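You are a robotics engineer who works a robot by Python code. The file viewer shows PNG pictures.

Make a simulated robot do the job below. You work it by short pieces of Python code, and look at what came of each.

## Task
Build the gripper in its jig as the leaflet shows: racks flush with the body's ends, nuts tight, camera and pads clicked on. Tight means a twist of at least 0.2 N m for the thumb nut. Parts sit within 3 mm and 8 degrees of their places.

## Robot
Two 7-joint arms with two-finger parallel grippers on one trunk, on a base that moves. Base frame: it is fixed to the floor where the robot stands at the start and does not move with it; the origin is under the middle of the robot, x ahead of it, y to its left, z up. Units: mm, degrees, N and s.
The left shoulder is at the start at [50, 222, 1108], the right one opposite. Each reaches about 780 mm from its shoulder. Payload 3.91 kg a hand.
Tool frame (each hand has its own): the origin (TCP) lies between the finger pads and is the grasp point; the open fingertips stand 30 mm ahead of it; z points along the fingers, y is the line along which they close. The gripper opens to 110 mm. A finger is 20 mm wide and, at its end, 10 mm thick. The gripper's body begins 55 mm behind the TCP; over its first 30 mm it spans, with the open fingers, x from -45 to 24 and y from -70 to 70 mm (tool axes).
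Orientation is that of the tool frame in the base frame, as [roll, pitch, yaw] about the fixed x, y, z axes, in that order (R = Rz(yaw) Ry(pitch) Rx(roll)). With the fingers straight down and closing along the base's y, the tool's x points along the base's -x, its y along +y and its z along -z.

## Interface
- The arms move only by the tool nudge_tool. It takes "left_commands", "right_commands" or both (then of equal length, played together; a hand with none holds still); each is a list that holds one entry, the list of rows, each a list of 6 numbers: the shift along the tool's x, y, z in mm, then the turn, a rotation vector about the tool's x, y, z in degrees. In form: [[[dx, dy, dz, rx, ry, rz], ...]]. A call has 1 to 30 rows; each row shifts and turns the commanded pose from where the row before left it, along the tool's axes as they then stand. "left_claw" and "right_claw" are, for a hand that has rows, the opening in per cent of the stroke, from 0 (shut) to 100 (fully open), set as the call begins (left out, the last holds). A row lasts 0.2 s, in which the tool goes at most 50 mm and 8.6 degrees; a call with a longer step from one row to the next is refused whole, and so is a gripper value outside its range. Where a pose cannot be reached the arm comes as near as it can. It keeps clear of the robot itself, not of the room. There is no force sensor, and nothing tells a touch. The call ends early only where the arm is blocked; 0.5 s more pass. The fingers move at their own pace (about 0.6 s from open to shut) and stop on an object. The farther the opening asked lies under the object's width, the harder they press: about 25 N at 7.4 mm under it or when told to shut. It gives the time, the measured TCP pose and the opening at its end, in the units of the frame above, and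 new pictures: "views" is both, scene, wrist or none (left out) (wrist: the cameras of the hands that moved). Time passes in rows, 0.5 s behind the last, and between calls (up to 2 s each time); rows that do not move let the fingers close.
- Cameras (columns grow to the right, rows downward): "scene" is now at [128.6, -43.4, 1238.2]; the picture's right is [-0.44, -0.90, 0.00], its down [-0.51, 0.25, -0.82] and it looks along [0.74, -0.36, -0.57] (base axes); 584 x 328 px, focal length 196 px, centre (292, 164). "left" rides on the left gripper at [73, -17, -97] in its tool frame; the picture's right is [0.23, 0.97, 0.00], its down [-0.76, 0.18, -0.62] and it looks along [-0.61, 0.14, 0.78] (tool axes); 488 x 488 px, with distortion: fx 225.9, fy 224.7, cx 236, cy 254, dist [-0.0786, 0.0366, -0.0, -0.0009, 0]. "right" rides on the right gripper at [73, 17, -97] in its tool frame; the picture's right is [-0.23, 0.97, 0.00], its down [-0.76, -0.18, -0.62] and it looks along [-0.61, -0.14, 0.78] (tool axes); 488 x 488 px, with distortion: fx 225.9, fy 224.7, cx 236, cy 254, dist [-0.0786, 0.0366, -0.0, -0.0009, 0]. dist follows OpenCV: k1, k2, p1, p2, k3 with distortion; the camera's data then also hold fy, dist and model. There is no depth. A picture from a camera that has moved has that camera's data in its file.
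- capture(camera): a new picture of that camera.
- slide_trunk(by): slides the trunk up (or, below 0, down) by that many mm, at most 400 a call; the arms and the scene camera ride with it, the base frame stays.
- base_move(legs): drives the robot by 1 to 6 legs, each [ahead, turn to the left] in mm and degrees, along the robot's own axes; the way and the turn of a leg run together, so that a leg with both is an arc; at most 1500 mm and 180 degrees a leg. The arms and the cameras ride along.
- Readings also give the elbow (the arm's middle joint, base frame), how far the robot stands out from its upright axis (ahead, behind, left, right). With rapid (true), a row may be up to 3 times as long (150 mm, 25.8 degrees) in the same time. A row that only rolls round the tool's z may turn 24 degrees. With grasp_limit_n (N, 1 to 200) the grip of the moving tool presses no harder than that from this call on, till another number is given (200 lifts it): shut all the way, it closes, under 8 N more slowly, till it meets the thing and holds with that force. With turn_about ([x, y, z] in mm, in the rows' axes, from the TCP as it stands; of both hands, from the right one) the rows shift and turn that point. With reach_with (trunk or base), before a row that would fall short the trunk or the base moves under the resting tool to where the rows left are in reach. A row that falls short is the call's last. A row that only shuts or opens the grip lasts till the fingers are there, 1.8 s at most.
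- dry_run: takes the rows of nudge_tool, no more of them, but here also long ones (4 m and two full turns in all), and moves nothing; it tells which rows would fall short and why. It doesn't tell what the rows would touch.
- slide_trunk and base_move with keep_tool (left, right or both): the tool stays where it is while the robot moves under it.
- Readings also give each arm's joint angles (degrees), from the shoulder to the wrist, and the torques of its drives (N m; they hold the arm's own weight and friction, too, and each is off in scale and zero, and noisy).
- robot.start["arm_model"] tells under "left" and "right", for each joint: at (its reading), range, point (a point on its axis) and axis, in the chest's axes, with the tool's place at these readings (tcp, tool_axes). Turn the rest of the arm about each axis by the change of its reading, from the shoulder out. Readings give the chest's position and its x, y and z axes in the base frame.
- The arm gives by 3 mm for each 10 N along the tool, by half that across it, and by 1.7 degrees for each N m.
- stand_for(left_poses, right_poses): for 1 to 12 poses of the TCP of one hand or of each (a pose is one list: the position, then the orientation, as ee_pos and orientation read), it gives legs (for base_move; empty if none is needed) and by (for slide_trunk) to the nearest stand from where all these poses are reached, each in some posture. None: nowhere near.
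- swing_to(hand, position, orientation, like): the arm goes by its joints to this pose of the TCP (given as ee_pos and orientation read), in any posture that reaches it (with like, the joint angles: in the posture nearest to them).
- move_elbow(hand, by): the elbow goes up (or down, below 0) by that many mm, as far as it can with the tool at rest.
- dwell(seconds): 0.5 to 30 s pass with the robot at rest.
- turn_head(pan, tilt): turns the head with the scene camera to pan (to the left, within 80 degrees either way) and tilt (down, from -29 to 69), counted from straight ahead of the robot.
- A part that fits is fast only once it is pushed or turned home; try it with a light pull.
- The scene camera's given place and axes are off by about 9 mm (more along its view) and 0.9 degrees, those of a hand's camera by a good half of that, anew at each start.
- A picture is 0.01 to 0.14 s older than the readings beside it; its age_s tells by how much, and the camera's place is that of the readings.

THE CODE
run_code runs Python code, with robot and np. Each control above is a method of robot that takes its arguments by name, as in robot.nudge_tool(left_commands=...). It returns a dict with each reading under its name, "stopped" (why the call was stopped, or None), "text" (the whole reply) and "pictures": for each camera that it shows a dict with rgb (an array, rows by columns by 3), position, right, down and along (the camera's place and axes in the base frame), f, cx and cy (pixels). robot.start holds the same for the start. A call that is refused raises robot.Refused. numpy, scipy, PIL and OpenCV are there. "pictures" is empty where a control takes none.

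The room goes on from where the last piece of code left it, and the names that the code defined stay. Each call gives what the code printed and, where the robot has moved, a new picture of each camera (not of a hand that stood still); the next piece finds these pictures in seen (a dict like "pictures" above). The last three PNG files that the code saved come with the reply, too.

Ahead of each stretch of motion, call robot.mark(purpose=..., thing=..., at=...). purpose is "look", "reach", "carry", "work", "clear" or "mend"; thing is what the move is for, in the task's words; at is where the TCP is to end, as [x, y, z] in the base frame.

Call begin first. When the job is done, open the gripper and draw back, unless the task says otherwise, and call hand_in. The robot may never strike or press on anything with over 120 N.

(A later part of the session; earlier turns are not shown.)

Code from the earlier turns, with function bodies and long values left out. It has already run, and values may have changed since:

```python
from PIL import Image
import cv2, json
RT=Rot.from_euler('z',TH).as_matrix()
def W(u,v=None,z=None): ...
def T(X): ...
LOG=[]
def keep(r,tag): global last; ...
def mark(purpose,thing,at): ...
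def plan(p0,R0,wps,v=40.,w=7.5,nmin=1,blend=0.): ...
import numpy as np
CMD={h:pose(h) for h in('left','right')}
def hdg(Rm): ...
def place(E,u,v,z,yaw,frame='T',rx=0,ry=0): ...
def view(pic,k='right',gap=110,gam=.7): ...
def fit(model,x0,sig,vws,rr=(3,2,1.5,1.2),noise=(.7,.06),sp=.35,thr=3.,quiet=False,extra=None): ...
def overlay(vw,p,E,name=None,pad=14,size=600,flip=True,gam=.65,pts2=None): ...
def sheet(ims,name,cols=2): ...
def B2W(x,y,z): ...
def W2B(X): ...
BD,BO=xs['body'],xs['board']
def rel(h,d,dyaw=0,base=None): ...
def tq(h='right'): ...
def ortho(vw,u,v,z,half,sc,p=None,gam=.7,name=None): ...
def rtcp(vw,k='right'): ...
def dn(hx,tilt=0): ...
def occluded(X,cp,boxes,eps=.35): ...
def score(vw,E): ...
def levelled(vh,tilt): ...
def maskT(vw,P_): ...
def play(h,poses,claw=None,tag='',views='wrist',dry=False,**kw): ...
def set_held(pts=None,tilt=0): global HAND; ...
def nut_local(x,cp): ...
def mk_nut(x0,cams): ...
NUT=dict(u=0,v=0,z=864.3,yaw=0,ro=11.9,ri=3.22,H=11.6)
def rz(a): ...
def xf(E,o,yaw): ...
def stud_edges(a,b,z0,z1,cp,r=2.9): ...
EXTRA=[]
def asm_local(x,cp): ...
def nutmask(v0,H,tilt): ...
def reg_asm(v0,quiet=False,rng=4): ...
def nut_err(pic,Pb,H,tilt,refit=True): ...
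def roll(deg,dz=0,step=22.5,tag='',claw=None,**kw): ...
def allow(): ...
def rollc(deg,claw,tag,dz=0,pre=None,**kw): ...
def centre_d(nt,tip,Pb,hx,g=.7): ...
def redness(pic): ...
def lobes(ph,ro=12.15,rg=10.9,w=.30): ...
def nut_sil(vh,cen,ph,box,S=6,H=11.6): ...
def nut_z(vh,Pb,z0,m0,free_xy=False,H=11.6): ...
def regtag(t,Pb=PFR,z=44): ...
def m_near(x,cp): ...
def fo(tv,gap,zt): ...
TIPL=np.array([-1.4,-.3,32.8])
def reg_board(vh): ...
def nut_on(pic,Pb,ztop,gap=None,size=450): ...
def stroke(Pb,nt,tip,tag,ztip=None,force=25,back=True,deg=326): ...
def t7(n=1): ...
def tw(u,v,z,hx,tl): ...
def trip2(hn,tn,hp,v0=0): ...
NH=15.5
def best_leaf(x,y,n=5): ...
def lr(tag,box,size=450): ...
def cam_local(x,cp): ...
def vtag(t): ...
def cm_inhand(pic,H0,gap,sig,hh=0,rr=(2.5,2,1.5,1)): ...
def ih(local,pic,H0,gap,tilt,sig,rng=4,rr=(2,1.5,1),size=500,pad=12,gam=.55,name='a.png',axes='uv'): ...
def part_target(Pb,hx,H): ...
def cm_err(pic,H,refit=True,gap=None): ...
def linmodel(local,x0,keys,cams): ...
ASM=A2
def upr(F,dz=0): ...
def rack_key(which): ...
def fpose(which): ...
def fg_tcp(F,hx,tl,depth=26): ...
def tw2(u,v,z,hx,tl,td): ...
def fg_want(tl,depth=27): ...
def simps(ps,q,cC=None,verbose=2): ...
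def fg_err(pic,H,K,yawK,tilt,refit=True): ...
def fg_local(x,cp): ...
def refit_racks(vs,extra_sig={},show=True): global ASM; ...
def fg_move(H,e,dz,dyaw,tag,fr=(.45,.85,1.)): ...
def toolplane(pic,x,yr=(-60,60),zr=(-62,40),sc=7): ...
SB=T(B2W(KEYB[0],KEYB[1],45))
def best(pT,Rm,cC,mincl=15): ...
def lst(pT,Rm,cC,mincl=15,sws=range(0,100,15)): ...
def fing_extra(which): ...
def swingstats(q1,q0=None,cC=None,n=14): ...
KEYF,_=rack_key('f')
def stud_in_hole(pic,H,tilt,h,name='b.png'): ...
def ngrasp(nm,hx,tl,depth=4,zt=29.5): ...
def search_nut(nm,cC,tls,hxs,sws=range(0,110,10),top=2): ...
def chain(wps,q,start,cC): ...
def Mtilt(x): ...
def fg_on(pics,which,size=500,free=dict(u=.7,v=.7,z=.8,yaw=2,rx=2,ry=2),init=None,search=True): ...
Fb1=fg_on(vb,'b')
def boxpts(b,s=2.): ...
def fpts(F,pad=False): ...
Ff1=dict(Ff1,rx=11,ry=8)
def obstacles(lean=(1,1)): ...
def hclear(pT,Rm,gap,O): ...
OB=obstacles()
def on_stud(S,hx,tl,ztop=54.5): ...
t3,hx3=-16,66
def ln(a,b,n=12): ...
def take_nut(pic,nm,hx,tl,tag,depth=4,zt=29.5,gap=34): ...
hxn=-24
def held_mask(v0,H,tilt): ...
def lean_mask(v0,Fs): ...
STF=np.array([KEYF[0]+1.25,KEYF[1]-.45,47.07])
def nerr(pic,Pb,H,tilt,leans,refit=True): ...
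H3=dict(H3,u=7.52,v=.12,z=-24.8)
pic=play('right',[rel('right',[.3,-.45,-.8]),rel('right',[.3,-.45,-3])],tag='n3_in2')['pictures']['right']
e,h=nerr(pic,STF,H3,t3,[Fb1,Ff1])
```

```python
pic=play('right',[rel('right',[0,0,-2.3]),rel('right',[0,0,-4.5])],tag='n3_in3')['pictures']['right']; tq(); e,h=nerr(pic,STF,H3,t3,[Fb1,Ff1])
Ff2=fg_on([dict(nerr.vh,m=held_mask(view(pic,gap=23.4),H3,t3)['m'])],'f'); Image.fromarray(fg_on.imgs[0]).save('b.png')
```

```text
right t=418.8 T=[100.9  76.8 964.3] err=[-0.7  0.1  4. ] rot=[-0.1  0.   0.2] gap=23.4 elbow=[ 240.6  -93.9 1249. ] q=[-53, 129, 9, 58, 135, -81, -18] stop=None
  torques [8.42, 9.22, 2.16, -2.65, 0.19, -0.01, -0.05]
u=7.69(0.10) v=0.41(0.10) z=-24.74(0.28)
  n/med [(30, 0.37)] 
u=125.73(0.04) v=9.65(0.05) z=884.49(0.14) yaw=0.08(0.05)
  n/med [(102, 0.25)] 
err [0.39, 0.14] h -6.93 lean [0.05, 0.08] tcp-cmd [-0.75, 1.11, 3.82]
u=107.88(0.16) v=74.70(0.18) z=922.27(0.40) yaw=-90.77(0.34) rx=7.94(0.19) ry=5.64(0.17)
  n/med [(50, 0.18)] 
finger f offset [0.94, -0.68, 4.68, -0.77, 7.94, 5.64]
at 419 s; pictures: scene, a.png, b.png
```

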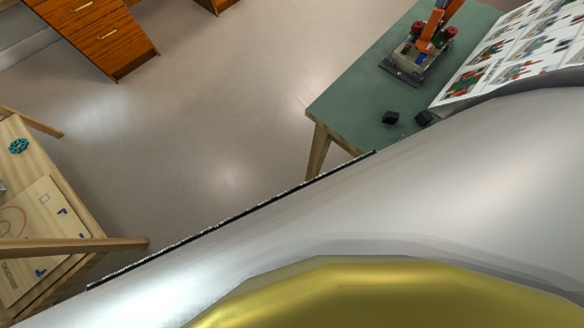

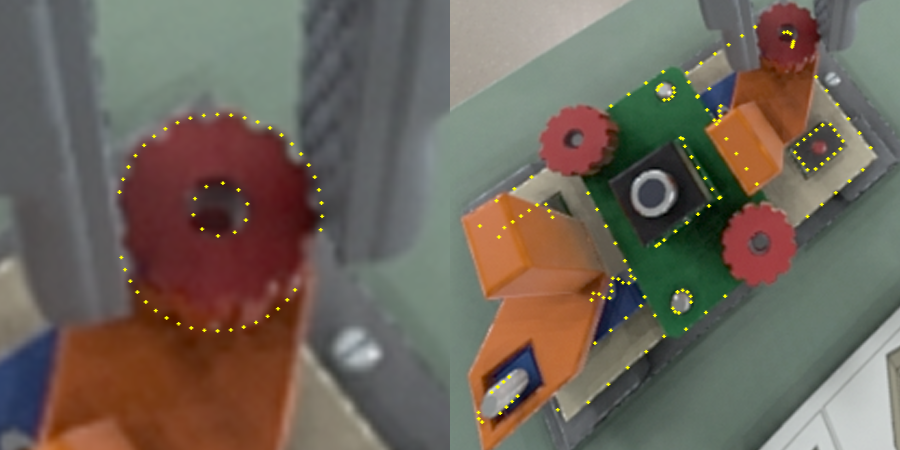

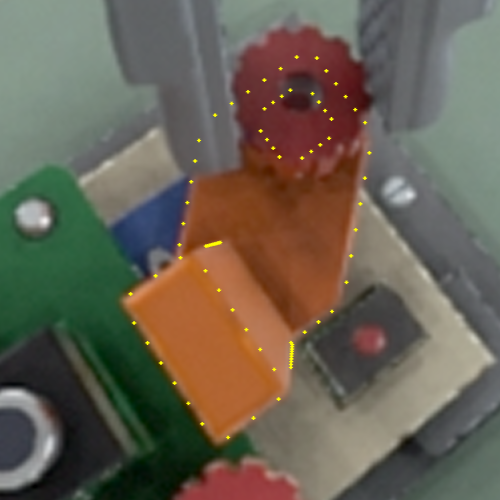

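```python
set_held()
PN=np.array([STF[0],STF[1],47.]); off=np.array([-.3,1.3,1.3])   # camera-derived tcp - cmd in free air here
def over_nut(Pb,hx,ztip,off): return T(B2W(Pb[0],Pb[1],ztip))-(dn(hx,0)@TIPL)@RT-off
pt=over_nut(PN,-12,46.8,off); print(pt,T(CMD['right'][0]))
tgt=tw(*pt,-12,0); mark('work','thumb nut',tgt[0])
b=rel('right',[0,0,2.2]); ps=[b,b]+plan(*b,[tgt],40,7.5,1,0); ps=[(p+np.array([0,0,.8*(1<k<len(ps)-1)]),R) for k,(p,R) in enumerate(ps)]
print([round(hclear(T(p)+off,R,30,OB),1) for p,R in ps]); print(simps(ps+[tw(*pt,-12-a,0) for a in range(10,101,10)],np.array(last['right_joint angles'],float),verbose=4)[1:])
def nut_on2(pic,Pb,ztop,leans=(),size=450,free=False):
    gap=last['right_finger_gap']; v0=view(pic,gap=gap); m0=v0['m'].copy(); lean_mask(v0,leans)
    maskT(v0,[T(B2W(Pb[0]+13*np.cos(a),Pb[1]+13*np.sin(a),ztop+c)) for a in np.arange(12)*np.pi/6 for c in(2,-13)])
    vh=reg_asm(v0,quiet=True); tp,Rt=rtcp(vh); tip=W2B(tp+Rt@TIPL); o=T(B2W(Pb[0],Pb[1],ztop)); vv=dict(vh,m=m0)
    N0=dict(NUT,u=o[0],v=o[1],z=o[2]); m=mk_nut(N0,[T(vh['p']['position'])]); N=fit(m,N0,dict(u=.8,v=.8,z=1.),[vv],rr=(2.5,2,1.5,1),noise=None,quiet=True); nt=W2B(W(N['u'],N['v'],N['z']))
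    print('nut',nt.round(2).tolist(),'tips',tip.round(2).tolist(),'hx',round(hdg(Rt),1),'reg',vh['d'].round(1).tolist(),'t7',t7())
    nut_on2.vh=vv; nut_on2.ims=[overlay(vv,vh['p'],m(N),None,pad=22,size=size),overlay(vh,vh['p'],reg_asm.E,None,size=size)]; sheet(nut_on2.ims,'a.png'); return nt,tip
pic=play('right',ps,claw=30/1.1,tag='n3_wb')['pictures']['right']; nt,tip=nut_on2(pic,PN,55.3,[Fb1,Ff1])
```

```text
[109.8  73.  961.9] [101.7  76.7 960.3]
[np.float64(7.1), np.float64(7.1), np.float64(6.4), np.float64(5.0), np.float64(3.8), np.float64(2.1)]
   [102, 77, 962] -24 [-54, 129, 9, 58, 135, -81, -18] sw 36 el [241, -96, 1248] 109 128 0.0
   [108, 74, 963] -14 [-36, 120, 4, 74, 126, -68, -21] sw 47 el [307, -93, 1260] 87 117 0.0
   [110, 73, 962] -42 [-33, 121, -2, 76, 129, -63, 5] sw 44 el [312, -96, 1269] 92 119 0.0
   [110, 73, 962] -82 [-34, 126, -8, 76, 137, -60, 42] sw 36 el [296, -104, 1284] 107 109 0.0
   [110, 73, 962] -112 [-35, 130, -12, 76, 144, -57, 68] sw 30 el [281, -110, 1295] 118 111 0.0
(np.float64(81.24386495337336), np.float64(108.55149498284148))
right t=420.4 T=[110.4  74.7 962.4] err=[0.6 1.7 0.5] rot=[ 0.  -0.  -0.1] gap=29.6 elbow=[ 320.2  -89.6 1258. ] q=[-32, 118, 1, 77, 124, -66, -23] stop=None
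nut [-17.44, 66.1, 55.53] tips [-16.1, 66.36, 47.26] hx -12.0 reg [-0.1, -0.5, -0.2, -0.1] t7 (0.02, -22.6)
at 420 s; pictures: scene, right, a.png
```

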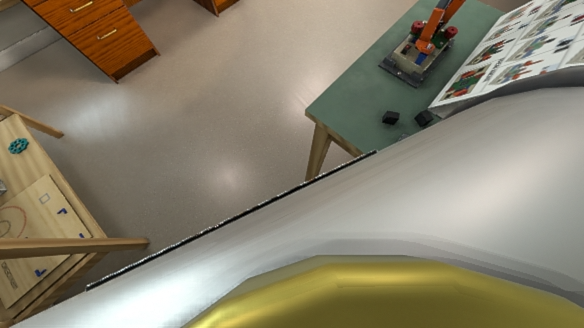

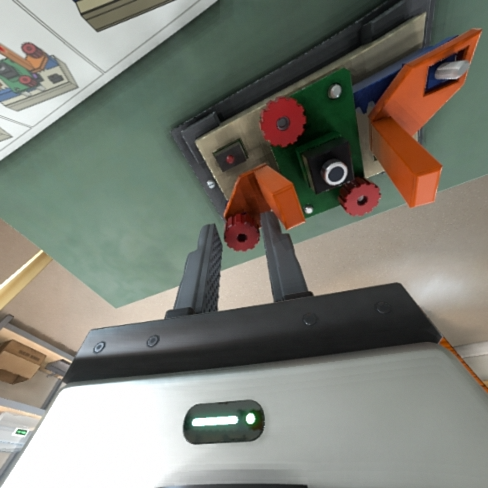

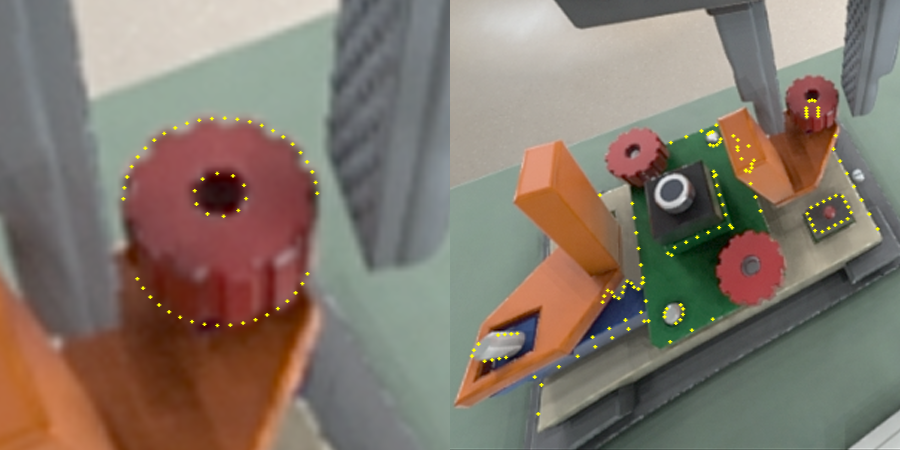

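```python
def turn_in(deg,d=(0,0,0),tag='',press=0):
    n=int(np.ceil(deg/23.6)); d=np.array(d,float); ps=[rel('right',d)]+[rel('right',d+[0,0,-press*min(1,(k+1)/2)],-deg*(k+1)/n) for k in range(n)]
    return play('right',ps,claw=0,tag=tag,grasp_limit_n=200,**({'rapid':True} if press else {}))['pictures']['right']
def turn_back(deg,d=(0,0,0),tag='',gap=29):
    n=int(np.ceil(deg/23.6)); d=np.array(d,float); ps=[rel('right',d)]+[rel('right',d,deg*(k+1)/n) for k in range(n)]
    return play('right',ps,claw=gap/1.1,tag=tag)['pictures']['right']
pic=turn_in(94,(-1.4,0,0),'n3_t1',press=1.5); nt1,tip1=nut_on2(pic,PN,55.1,[Fb1,Ff1]); ims=nut_on2.ims
pic=turn_back(94,(0,0,1.2),'n3_b1'); nt,tip=nut_on2(pic,PN,55.1,[Fb1,Ff1]); sheet(ims+nut_on2.ims,'a.png')
```

```text
right t=421.8 T=[107.6  73.5 962.6] err=[-0.8  0.4  2.2] rot=[ 0.2  0.  -0.1] gap=23.8 elbow=[ 289.9 -107.  1294.4] q=[-34, 128, -10, 76, 140, -58, 64] stop=None
nut [-17.7, 67.55, 54.49] tips [-17.86, 66.43, 46.72] hx -106.2 reg [1.6, 1.1, -0.1, 0.0] t7 (0.02, 64.0)
right t=423.3 T=[108.5  73.6 963.1] err=[0.1 0.6 1.5] rot=[ 0.1  0.3 -0.1] gap=29.0 elbow=[ 325.1  -90.9 1255.9] q=[-32, 117, 3, 76, 122, -67, -22] stop=None
nut [-17.88, 67.76, 54.23] tips [-18.32, 66.34, 48.12] hx -12.3 reg [-0.2, 0.6, -1.6, 0.3] t7 (-0.01, -21.9)
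at 423 s; pictures: scene, a.png
```

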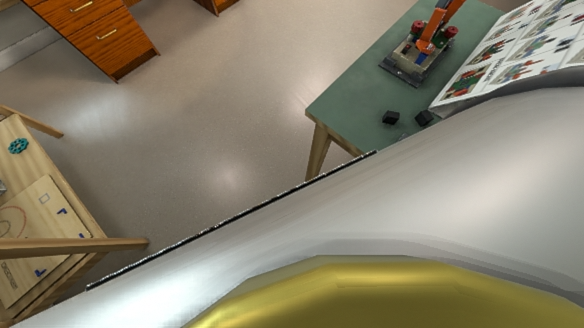

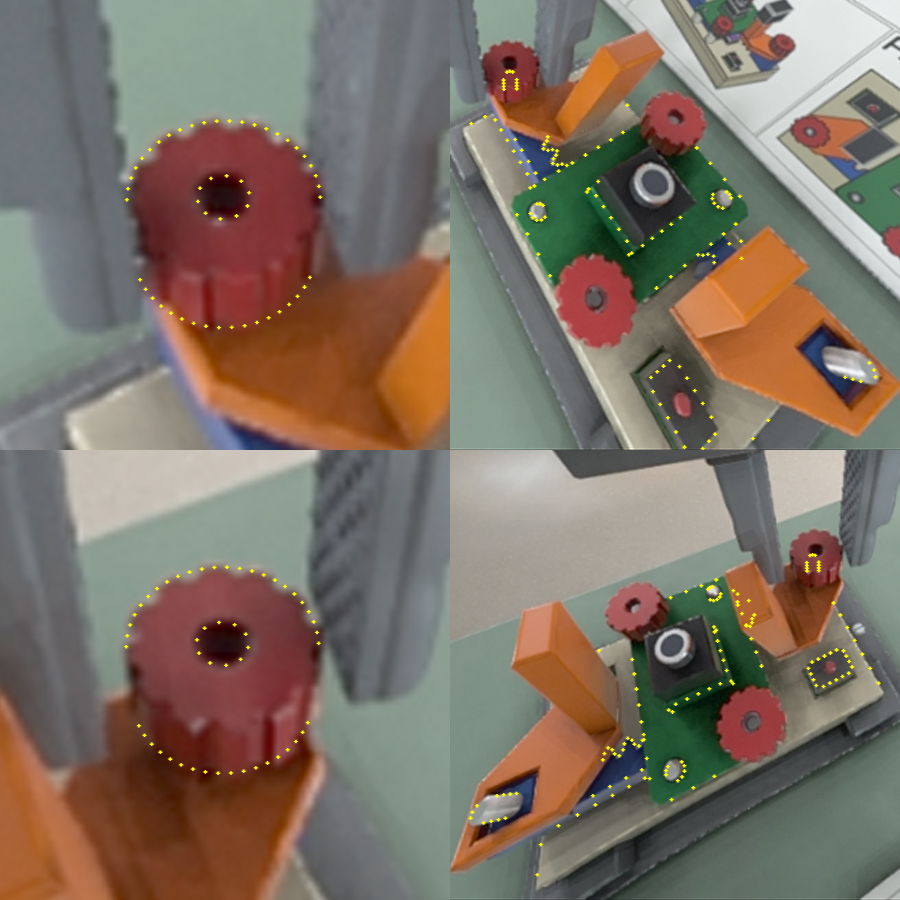

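```python
import io,contextlib
def quiet(fn,*a,**k):
    with contextlib.redirect_stdout(io.StringIO()): return fn(*a,**k)
def screw(n,nt,tip,goal,tag,k0,leans,deg=94,zmin=44.,depth=8.,press=0):
    for k in range(k0,k0+n):
        pic=quiet(turn_in,deg,(0,0,0),f'{tag}_t{k}',press); tq7=t7()[0]; rot=last['right_joint angles'][6]; gap=last['right_finger_gap']
        n1,t1=quiet(nut_on2,pic,nt,nt[2]-.2,leans); ims=nut_on2.ims
        line=f'{k}: t7 {tq7} gap {gap} end nut {n1.round(1).tolist()} tips {t1.round(1).tolist()}'
        if tq7>.13: print(line,'TIGHT?'); return n1,t1,True
        tm=(tip+t1)/2; d=np.r_[np.array(goal)-tm[:2],max(zmin,n1[2]-depth)-tm[2]+press/2]; d=np.where(abs(d)>.6,d*.6,0); d[2]+=press
        pic=quiet(turn_back,deg,d,f'{tag}_b{k}'); nt,tip=quiet(nut_on2,pic,n1,n1[2],leans); sheet(ims+nut_on2.ims,'a.png')
        print(line,f'| d {d.round(1).tolist()} back nut {nt.round(1).tolist()} tips {tip.round(1).tolist()} q {np.round(last["right_joint angles"]).astype(int).tolist()}')
        if np.linalg.norm(nt[:2]-goal)>3 or np.linalg.norm(nt[:2]-tip[:2])>3: print('CHECK'); break
    return nt,tip,False
GF=np.array([-18.4,66.2])
nt,tip,tight=screw(5,nt,tip,GF,'n3',2,[Fb1,Ff1])
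```

```text
2: t7 0.02 gap 23.7 end nut [-17.6, 66.5, 52.9] tips [-17.8, 66.4, 46.9] | d [0.0, 0.0, -1.6] back nut [-18.1, 65.7, 53.4] tips [-18.0, 66.2, 46.4] q [-33, 117, 4, 76, 122, -67, -22]
3: t7 -0.04 gap 23.4 end nut [-17.6, 66.4, 53.7] tips [-17.5, 66.4, 45.8] | d [-0.4, 0.0, 0.0] back nut [-17.8, 66.4, 53.0] tips [-17.9, 65.8, 46.2] q [-32, 117, 4, 77, 121, -67, -22]
4: t7 0.04 gap 23.0 end nut [-17.7, 66.5, 52.4] tips [-17.6, 66.5, 45.3] | d [-0.4, 0.0, -0.8] back nut [-18.0, 66.0, 53.2] tips [-18.2, 66.5, 44.9] q [-33, 116, 5, 76, 121, -67, -22]
5: t7 0.05 gap 23.2 end nut [-18.0, 66.5, 53.3] tips [-17.8, 66.7, 45.0] | d [0.0, 0.0, 0.0] back nut [-18.2, 65.9, 53.5] tips [-18.5, 66.5, 44.9] q [-33, 116, 5, 76, 121, -68, -22]
6: t7 0.01 gap 23.3 end nut [-17.8, 66.6, 52.6] tips [-17.7, 66.5, 44.9] | d [0.0, 0.0, 0.0] back nut [-17.4, 66.2, 53.8] tips [-18.9, 67.0, 45.5] q [-34, 116, 6, 76, 121, -68, -21]
at 441 s; pictures: scene, a.png
```

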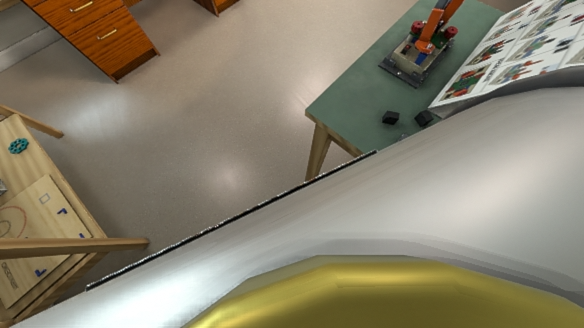

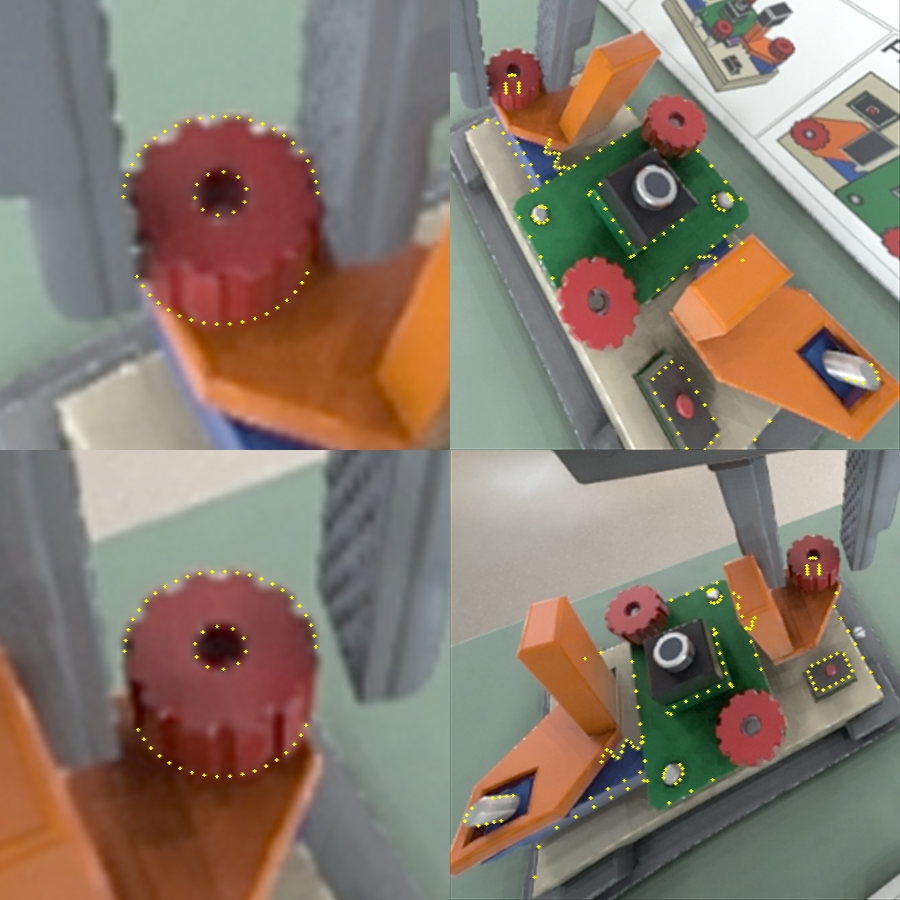

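```python
def vreg(tag,Pb,zt,leans):
    e=[e for e in LOG if e['tag']==tag and e['cam']=='right'][-1]; v0=view(e['p'],gap=e['r']['right_finger_gap']); m0=v0['m'].copy(); lean_mask(v0,leans)
    nm=[T(B2W(Pb[0]+13*np.cos(a),Pb[1]+13*np.sin(a),zt+c)) for a in np.arange(12)*np.pi/6 for c in(2,-13)]; maskT(v0,nm)
    vh=reg_asm(v0,quiet=True); vn=dict(vh,m=m0); vf=maskT(dict(vh,m=m0.copy()),nm); return vn,vf
def progress(tag,k,Pb,which,leans,F,zt=53):
    (a,af),(b,bf)=vreg(f'{tag}_t{k}',Pb,zt,leans),vreg(f'{tag}_b{k}',Pb,zt,leans); o=T(B2W(Pb[0],Pb[1],zt))
    N0=dict(NUT,u=o[0],v=o[1],z=o[2]); m=mk_nut(N0,[T(v['p']['position']) for v in(a,b)]); N=fit(m,N0,dict(u=1,v=1,z=1.5),[a,b],rr=(2.5,2,1.5,1),noise=None,quiet=True)
    F2=quiet(fg_on,[af,bf],which,init={k_:F[k_] for k_ in('u','v','z','yaw','rx','ry')},search=False); F0=fpose(which)
    print(k,'nut',W2B(W(N['u'],N['v'],N['z'])).round(2).tolist(),'finger',[round(float(F2[k_]-F0.get(k_,0)),1) for k_ in('u','v','z','yaw','rx','ry')]); return F2
Fc=Ff2
for k in range(1,7): Fc=progress('n3',k,[-17.8,66.4],'f',[Fb1,Ff1],Fc)
sheet(fg_on.imgs,'a.png')
```

```text
1 nut [-17.77, 67.71, 54.33] finger [0.2, -0.9, 4.1, 1.0, 7.2, 6.3]
2 nut [-17.89, 65.7, 53.9] finger [1.3, -0.7, 3.2, -1.7, 5.7, 6.2]
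3 nut [-17.48, 66.33, 53.54] finger [0.8, -0.2, 2.9, -3.3, 5.4, 6.8]
4 nut [-17.94, 65.99, 53.18] finger [0.8, -0.6, 2.9, -4.2, 5.0, 6.5]
5 nut [-18.02, 65.93, 53.85] finger [0.5, -0.4, 4.0, -4.0, 5.0, 5.7]
6 nut [-17.89, 66.39, 53.07] finger [0.6, -0.0, 2.3, -3.6, 4.5, 5.1]
at 441 s; pictures: a.png
```

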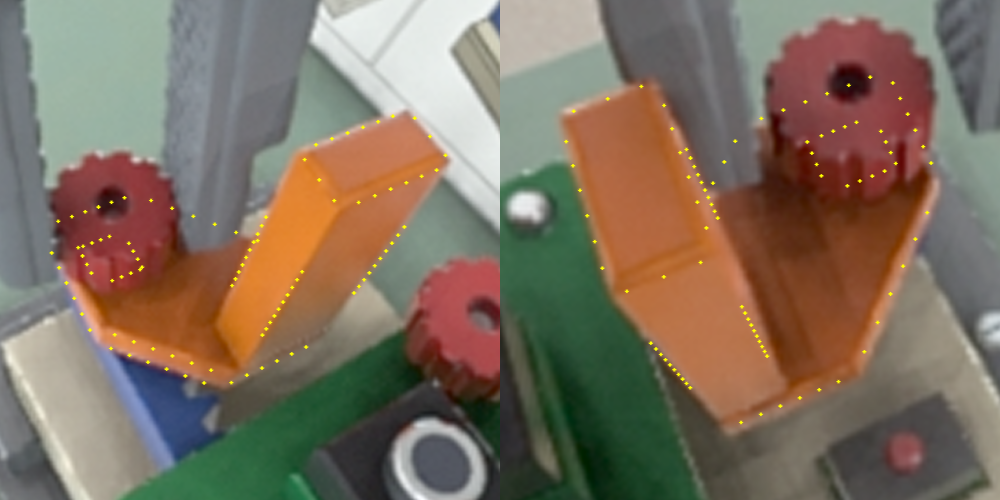

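```python
nt,tip,tight=screw(7,nt,tip,GF,'n3',7,[Fb1,Fc])
ks=[int(e['tag'][4:]) for e in LOG if e['tag'].startswith('n3_b')]
for k in ks[6::2]: Fc=progress('n3',k,[-17.8,66.4],'f',[Fb1,Fc],Fc,zt=52)
sheet(fg_on.imgs,'b.png')
```

```text
7: t7 0.02 gap 23.8 end nut [-17.9, 65.7, 51.0] tips [-17.6, 66.1, 44.3] | d [0.0, 0.0, -0.6] back nut [-18.6, 64.7, 52.7] tips [-18.1, 66.2, 44.7] q [-33, 116, 5, 76, 121, -68, -22]
8: t7 0.01 gap 23.8 end nut [-17.7, 65.9, 52.0] tips [-17.8, 66.1, 44.1] | d [0.0, 0.0, 0.0] back nut [-17.9, 66.0, 52.9] tips [-17.7, 66.3, 45.1] q [-33, 116, 6, 76, 120, -68, -21]
9: t7 -0.05 gap 23.8 end nut [-17.8, 66.2, 51.7] tips [-18.1, 65.5, 44.4] | d [0.0, 0.0, -0.4] back nut [-18.7, 65.9, 51.6] tips [-18.9, 66.2, 44.5] q [-34, 116, 6, 76, 120, -68, -21]
10: t7 0.04 gap 23.3 end nut [-17.8, 65.9, 51.2] tips [-17.7, 66.3, 43.5] | d [0.0, 0.0, 0.0] back nut [-18.7, 65.7, 51.5] tips [-18.4, 66.1, 45.1] q [-33, 116, 6, 76, 120, -68, -21]
11: t7 -0.05 gap 23.2 end nut [-17.7, 65.9, 51.0] tips [-17.6, 66.0, 43.9] | d [0.0, 0.0, 0.0] back nut [-17.8, 65.9, 51.9] tips [-18.6, 65.8, 44.3] q [-33, 116, 6, 76, 120, -68, -21]
12: t7 0.04 gap 23.1 end nut [-18.3, 65.4, 51.0] tips [-18.0, 65.9, 43.1] | d [0.0, 0.0, 0.0] back nut [-18.4, 65.4, 51.7] tips [-18.7, 65.9, 43.6] q [-34, 115, 7, 76, 119, -68, -21]
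13: t7 -0.06 gap 23.6 end nut [-18.0, 66.4, 50.7] tips [-17.6, 66.6, 42.6] | d [0.0, 0.0, 0.5] back nut [-17.9, 66.4, 51.7] tips [-18.6, 66.0, 44.8] q [-33, 115, 6, 76, 119, -68, -21]
7 nut [-18.66, 64.8, 52.57] finger [0.2, -1.5, 1.4, -2.3, 3.8, 4.5]
9 nut [-18.04, 65.71, 52.46] finger [0.3, -0.2, 1.0, -2.6, 3.9, 2.9]
11 nut [-18.0, 65.78, 51.52] finger [0.3, -0.1, 0.2, -2.1, 2.6, 1.7]
13 nut [-18.38, 66.59, 50.98] finger [0.1, 0.5, 0.3, -1.6, 2.5, -0.4]
at 464 s; pictures: scene, a.png, b.png
```

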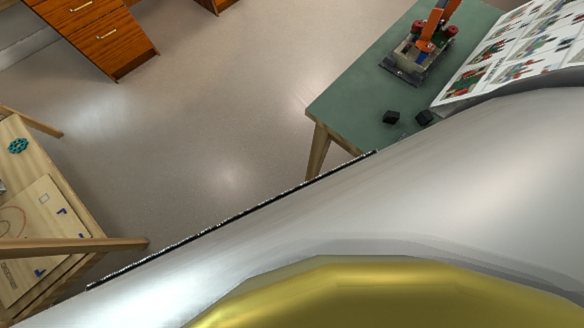

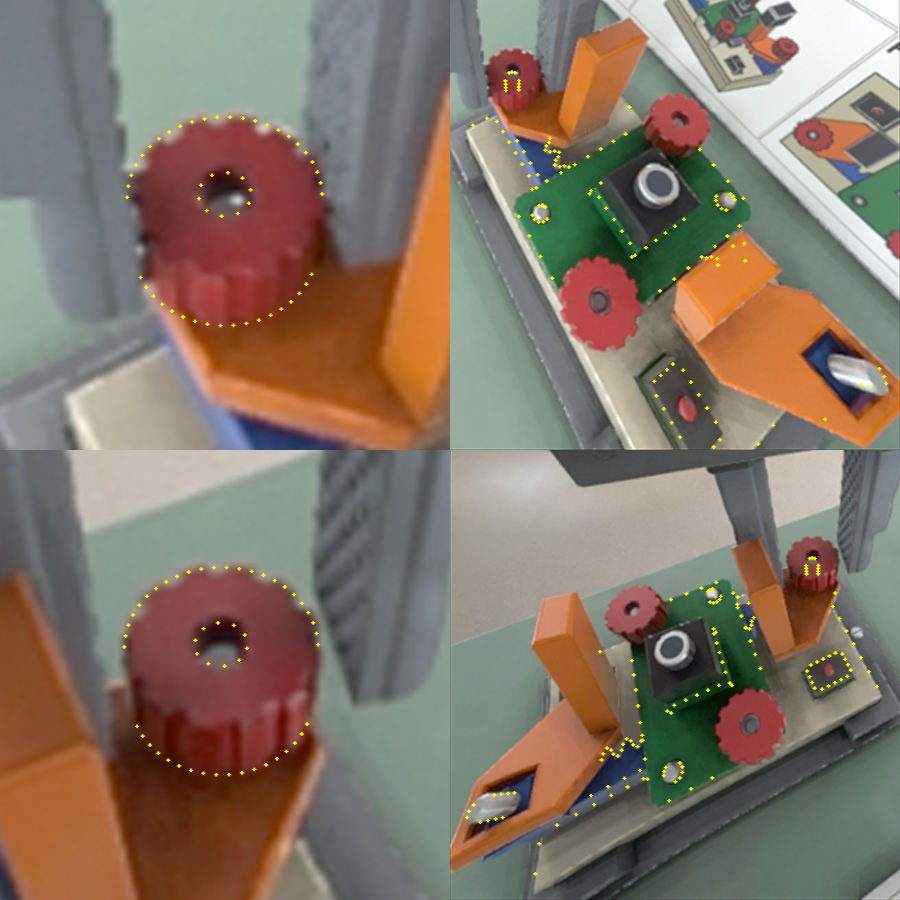

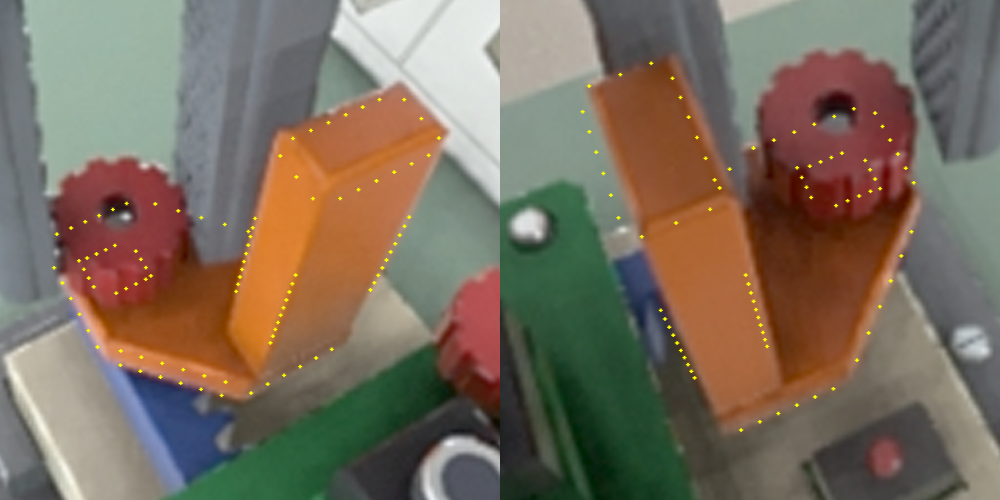

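```python
Fc=dict(fpose('f'),rx=0,ry=0)
nt,tip,tight=screw(5,nt,tip,GF,'n3',14,[Fb1,Fc],zmin=43.)
```

```text
14: t7 0.01 gap 24.0 end nut [-17.7, 66.6, 49.9] tips [-17.7, 66.5, 43.3] | d [0.0, 0.0, -0.6] back nut [-18.1, 66.0, 51.0] tips [-18.7, 65.3, 44.1] q [-34, 115, 7, 77, 119, -69, -20]
15: t7 -0.03 gap 24.2 end nut [-17.6, 65.3, 49.1] tips [-17.6, 65.6, 43.3] | d [0.0, 0.5, -0.4] back nut [-18.1, 65.2, 50.7] tips [-18.7, 66.4, 43.6] q [-34, 115, 7, 76, 119, -69, -21]
16: t7 0.3 gap 24.0 end nut [-17.4, 64.2, 49.0] tips [-16.5, 67.4, 43.2] TIGHT?
at 472 s; pictures: scene, right, a.png
```

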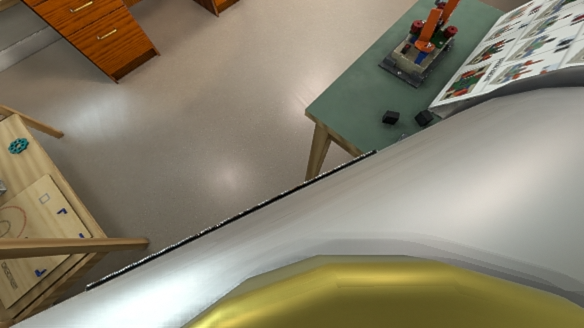

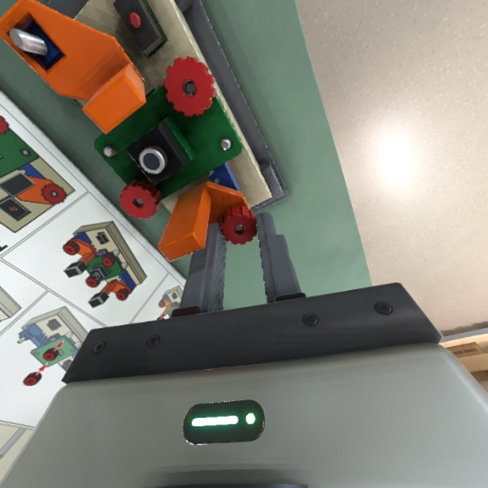

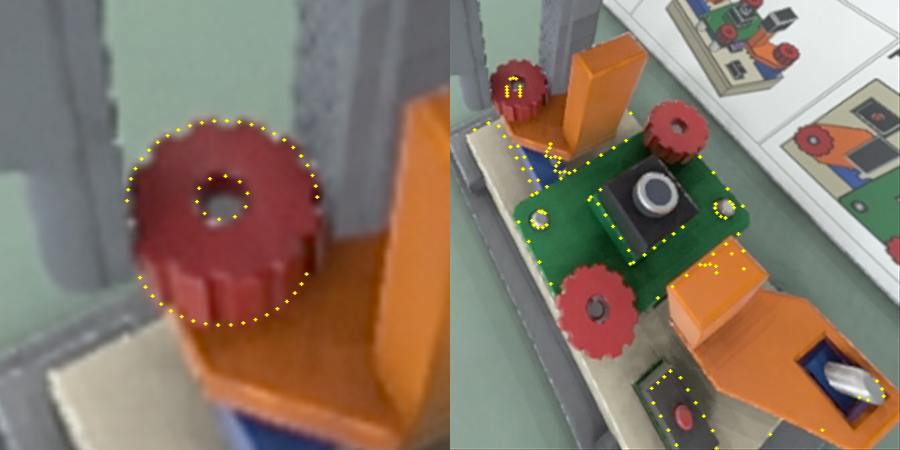

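```python
def phase(vn,nt):
    z,ph,dxy,c_=nut_z(vn,nt,nt[2],vn['m'],free_xy=True); return round(ph,1)
ph0=phase(nut_on2.vh,nt); print('phase',ph0)
pic=turn_back(52,(-.8,-1.2,-2.2),'n3_b16',gap=30); nt,tip=nut_on2(pic,[-17.6,65],49.8,[Fb1,Fc]); print('phase',phase(nut_on2.vh,nt))
vn,vf=vreg('n3_b16',nt,50,[Fb1,Fc]); _,vf0=vreg('n3_t16',nt,50,[Fb1,Fc])
F2=fg_on([vf],'f',search=False,free=dict(u=1.5,v=1.5,z=.5,yaw=3,rx=2,ry=2),init=dict(u=T(B2W(*nt))[0],v=T(B2W(*nt))[1],yaw=-93)); ims=fg_on.imgs
Fb2=fg_on([vf,vf0],'b',search=False,free=dict(u=1.5,v=1.5,z=1.5,yaw=3,rx=2,ry=2),init={k_:Fb1[k_] for k_ in('u','v','z','yaw','rx','ry')}); sheet(ims+fg_on.imgs,'b.png',3)
```

```text
phase 23.0
right t=473.7 T=[107.2  72.9 956.2] err=[0.4 0.5 0.6] rot=[-0.   0.2  0.2] gap=29.7 elbow=[ 319.4  -89.9 1255.8] q=[-34, 118, 2, 77, 124, -65, 20] stop=None
nut [-18.13, 63.66, 50.94] tips [-18.57, 65.14, 40.63] hx -53.9 reg [-0.8, 0.7, 0.5, 0.1] t7 (0.03, 19.5)
phase 25.3
u=106.84(0.17) v=72.68(0.14) z=918.53(0.37) yaw=-91.53(0.35) rx=0.25(0.16) ry=-0.12(0.14)
  n/med [(50, 0.15)] 
finger f offset [-0.11, -2.7, 0.94, -1.53, 0.25, -0.12]
u=143.74(0.08) v=-54.79(0.08) z=921.50(0.16) yaw=89.28(0.14) rx=-8.49(0.09) ry=-7.87(0.16)
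  n/med [(7, 0.11), (40, 0.28)] 
finger b offset [-1.16, 1.08, 3.91, -0.72, -8.49, -7.87]
at 474 s; pictures: scene, right, a.png, b.png
```

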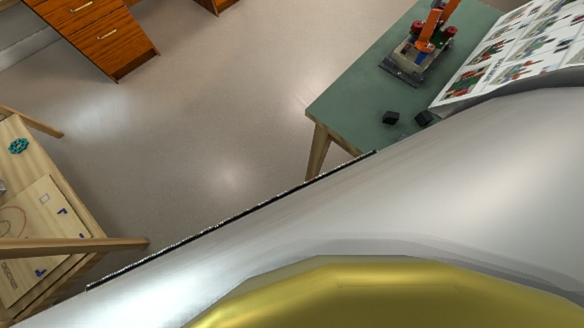

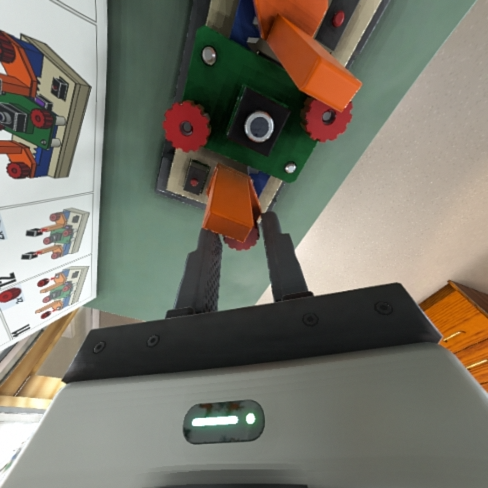

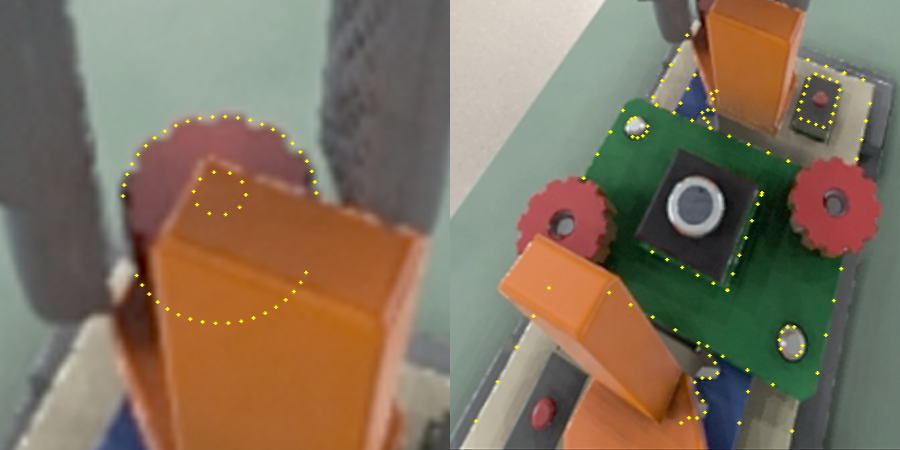

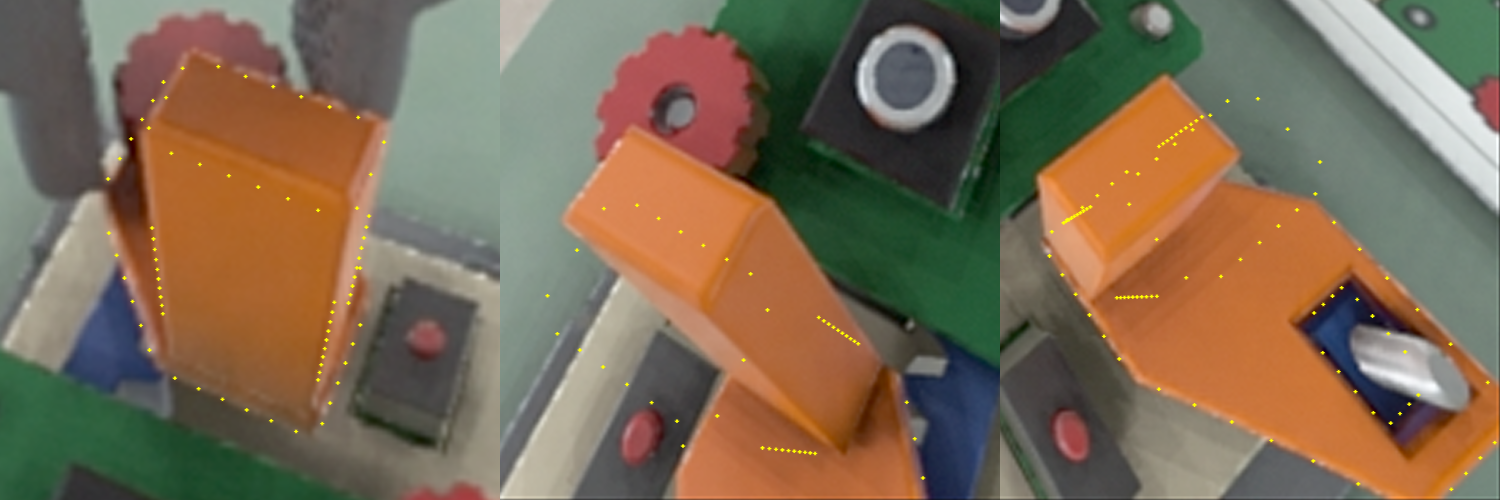

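```python
b=CMD['right']; ps=[b,b]+[rel('right',[0,0,0],-a) for a in (10,22,34,42)]
pic=play('right',ps,claw=0,tag='n3_t17',grasp_limit_n=200)['pictures']['right']; tq(); nt,tip=nut_on2(pic,[-18,64],50.3,[Fb1,Fc]); print('phase',phase(nut_on2.vh,nt))
```

```text
right t=475.5 T=[109.2  72.3 956.8] err=[ 2.4 -0.   1.2] rot=[ 0.1 -0.3  0.3] gap=23.4 elbow=[ 306.4  -98.3 1272.2] q=[-34, 123, -4, 76, 131, -62, 58] stop=None
  torques [8.77, 15.26, 4.46, -3.03, 0.92, 0.34, 0.27]
nut [-17.61, 63.08, 49.87] tips [-17.46, 65.42, 42.32] hx -95.4 reg [-0.5, -0.7, -1.8, -0.4] t7 (0.27, 58.3)
phase 16.5
at 476 s; pictures: scene, right, a.png
```

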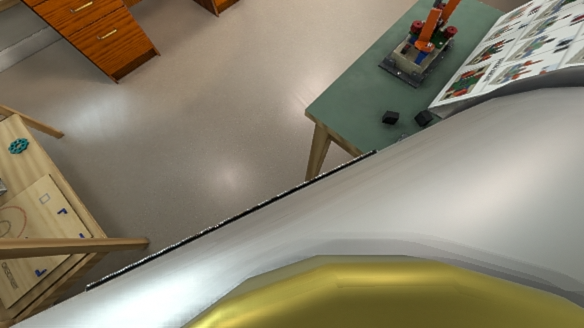

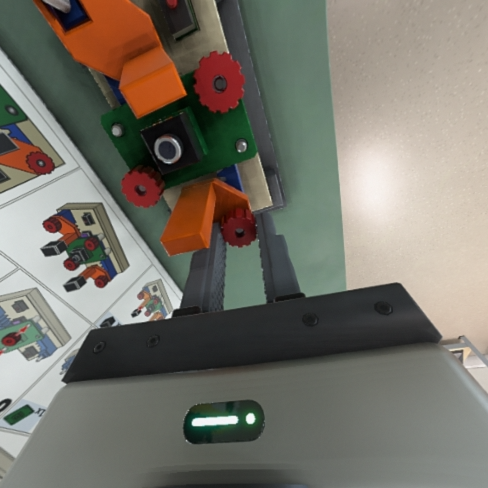

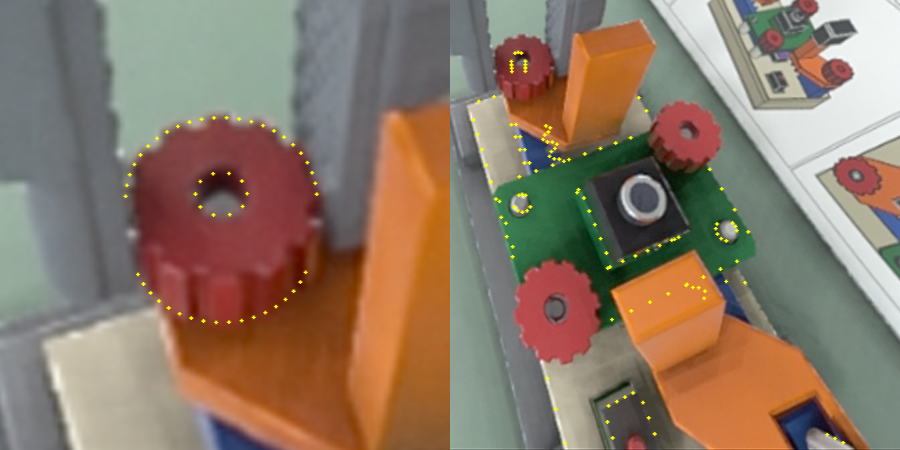

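```python
ASM['rf']=63.3+10.0; KEYF,_=rack_key('f'); ASM['rxf']+=(-17.9-KEYF[0]); KEYF,_=rack_key('f'); print(KEYF)
def nutf_extra(which):
    def f(x,cp):
        k=rack_key(which)[0]; return None,[(k[0]-12.5,k[0]+12.5,k[1]-12.5,k[1]+12.5,33,51.5)]
    return f
EXTRA.append(nutf_extra('f'))
def fg_search(vhs,which,F,ra=(8,24),rb=(4,22)):
    F0=fpose(which); s_=-1 if which=='b' else 1; c=[]
    for a in np.arange(*ra,1.):
        for b in np.arange(*rb,1.):
            for dz in (2.5,4,5.5):
              for dv in (0,2.5):
                G=dict(F,rx=s_*a,ry=s_*b,z=F0['z']+dz,v=F['v']+dv); sc=0
                for vh in vhs:
                    cp=Mtilt(G).T@(T(vh['p']['position'])-[G['u'],G['v'],G['z']]); E,B_=fg_local(G,cp); E=E[~occluded(E[:,:3],cp,B_)]; sc+=score(vh,place(E,G['u'],G['v'],G['z'],G['yaw'],rx=G['rx'],ry=G['ry']))
                c.append((sc,G))
    return max(c,key=lambda a:a[0])[1]
Fbig=dict(Fb1,rx=-15,ry=-11)
vv=[vreg(t,[-18,63.5],50,[Fbig,Fb1,Fc])[1] for t in('n3_t16','n3_b16','n3_t17')]
G=fg_search(vv,'b',Fb1); Fb2=fg_on(vv,'b',search=False,free=dict(u=1.5,v=1.5,z=1.5,yaw=3,rx=2,ry=2),init={k_:G[k_] for k_ in('u','v','z','yaw','rx','ry')}); sheet(fg_on.imgs,'a.png',3)
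```

```text
[-17.9  63.3  27.3]
u=143.54(0.05) v=-54.43(0.04) z=921.73(0.09) yaw=88.52(0.08) rx=-14.66(0.05) ry=-14.18(0.07)
  n/med [(64, 0.27), (51, 0.39), (43, 0.26)] 
finger b offset [-1.36, 1.44, 4.14, -1.48, -14.66, -14.18]
at 476 s; pictures: a.png
```

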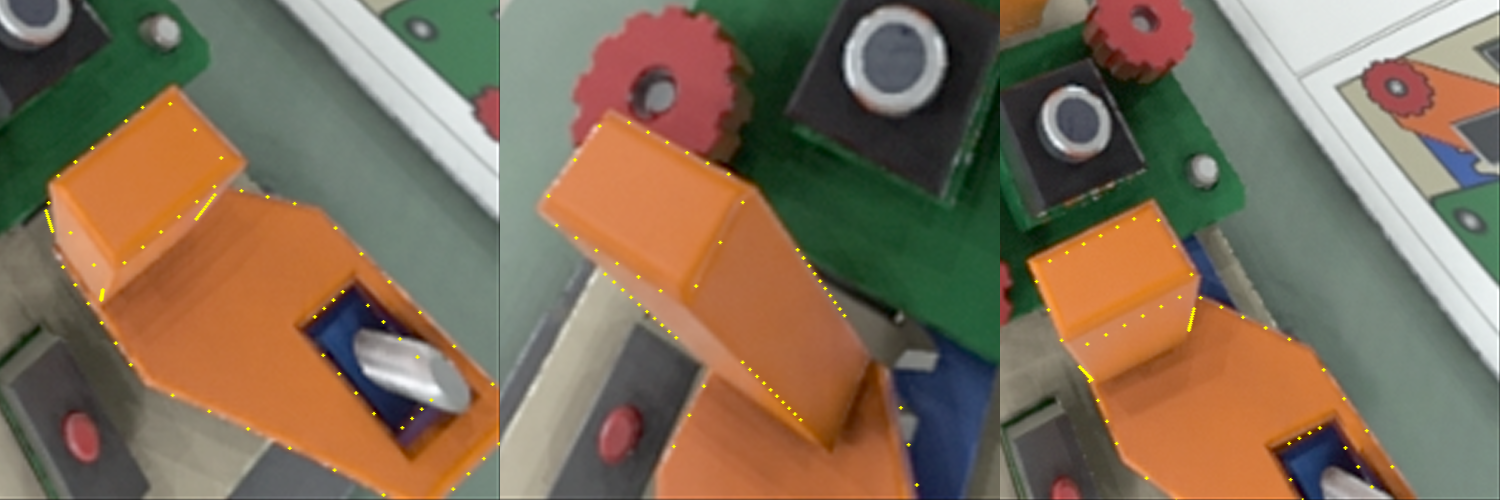

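```python
OB=np.vstack([fpts(fpose('b')),fpts(fpose('f')),fpts(Fb2)]+[boxpts(b,3)+T(B2W(0,0,0)) for b in[(-13,13,-13,13,25,49),(-7,7,-7,7,49,57),(21,46,5,29,27,43),(-46,-21,-29,-5,27,43)]])
off=np.array([-.3,1.3,.8]); Ub=W2B(W(*upr(fpose('b')))); Ub[1]+=1.0; print(Ub)
p0=T(CMD['right'][0]); ph_=over_nut(Ub,45,104,off); pl_=over_nut(Ub,45,68,off)
print('clear low',hclear(pl_+off,dn(45,0),76,np.vstack([fpts(Fb2),OB[len(fpts(Fb2))*3:],fpts(fpose('f'))])))
h0=hdg(CMD['right'][1]); wps=[tw(p0[0],p0[1],p0[2]+35,h0+4,0),tw(p0[0],p0[1],p0[2]+66,h0+10,0),tw(118,25,ph_[2]+4,-25,0),tw(*ph_,45,0)]
ps=[CMD['right']]+plan(*CMD['right'],wps,36,8.2,1,.5); print(len(ps),[round(hclear(T(p)+off,R,31,OB),1) for p,R in ps]); print(simps(ps+[tw(*pl_,45,0)],np.array(last['right_joint angles'],float),verbose=4)[1:])
t=play('right',ps,dry=True)
```

```text
[ -0.4 -36.5  91.5]
clear low 8.88074890446089
20 [np.float64(6.3), np.float64(11.9), np.float64(15.3), np.float64(20.0), np.float64(17.8), np.float64(16.3), np.float64(15.6), np.float64(15.8), np.float64(16.0), np.float64(16.3), np.float64(16.4), np.float64(16.0), np.float64(15.6), np.float64(16.0), np.float64(14.6), np.float64(14.2), np.float64(13.7), np.float64(13.2), np.float64(12.9), np.float64(13.2)]
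   [107, 72, 956] -96 [-34, 123, -3, 76, 131, -61, 58] sw 41 el [303, -97, 1272] 96 108 0.0
   [109, 62, 1022] -73 [-22, 123, -3, 78, 128, -71, 38] sw 49 el [328, -108, 1292] 103 140 0.0
   [115, 37, 1023] -40 [-15, 119, -4, 87, 121, -74, 13] sw 56 el [355, -107, 1284] 93 145 0.0
   [120, 12, 1023] -8 [-8, 115, -5, 94, 115, -76, -13] sw 63 el [377, -106, 1272] 82 130 0.0
   [124, -13, 1021] 25 [-1, 112, -7, 100, 110, -79, -40] sw 69 el [393, -105, 1258] 71 117 0.0
   [126, -28, 984] 45 [1, 107, -11, 105, 104, -77, -56] sw 71 el [399, -99, 1235] 53 102 0.0
(np.float64(53.27181133890629), np.float64(102.45162895626383))
every row is in reach
at 476 s; pictures: scene
```

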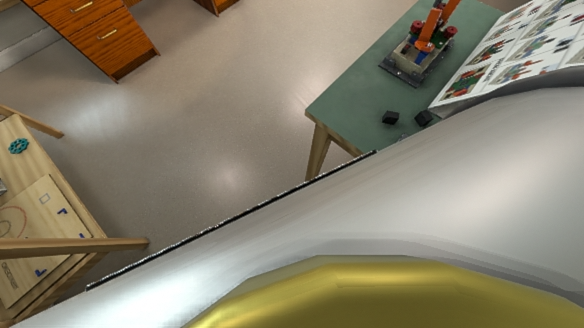

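```python
cl=[round(hclear(T(p)+off,R,76,OB),1) for p,R in ps]; print(min(cl))
if min(cl)>4:
    mark('mend','finger',W(*pl_))
    pic=play('right',ps,claw=76/1.1,tag='fB_m1',grasp_limit_n=6)['pictures']['right']
    Fc=dict(fpose('f'),rx=0,ry=0); v0=view(pic,gap=76); m0=v0['m'].copy(); vh=reg_asm(lean_mask(v0,[Fb2,Fbig,Fc])); vf=dict(vh,m=m0)
    Fb3=fg_on([vf],'b',search=False,free=dict(u=1.5,v=1.5,z=1.,yaw=3,rx=2,ry=2),init={k_:Fb2[k_] for k_ in('u','v','z','yaw','rx','ry')})
    im=ortho(vh,SB[0],SB[1],BD['z']+47,12.5,20); cv2.circle(im,(250,250),58,(255,255,0),1)
    sheet([fg_on.imgs[0],im,overlay(vh,vh['p'],reg_asm.E,None,size=500)],'a.png',3)
```

```text
8.0
right t=480.4 T=[ 126.4  -28.6 1020.6] err=[ 0.  -0.5  1. ] rot=[0.1 0.3 0.1] gap=75.9 elbow=[ 406.1 -106.6 1251.2] q=[5, 110, -10, 105, 108, -80, -57] stop=None
u=124.27(0.09) v=8.71(0.06) z=883.61(0.25) yaw=-0.04(0.07)
  n/med [(107, 0.31)] 
u=143.56(0.16) v=-52.93(0.15) z=923.81(0.44) yaw=87.18(0.27) rx=-14.42(0.17) ry=-13.08(0.27)
  n/med [(87, 0.19)] 
finger b offset [-1.33, 2.94, 6.22, -2.82, -14.42, -13.08]
at 480 s; pictures: scene, right, a.png
```

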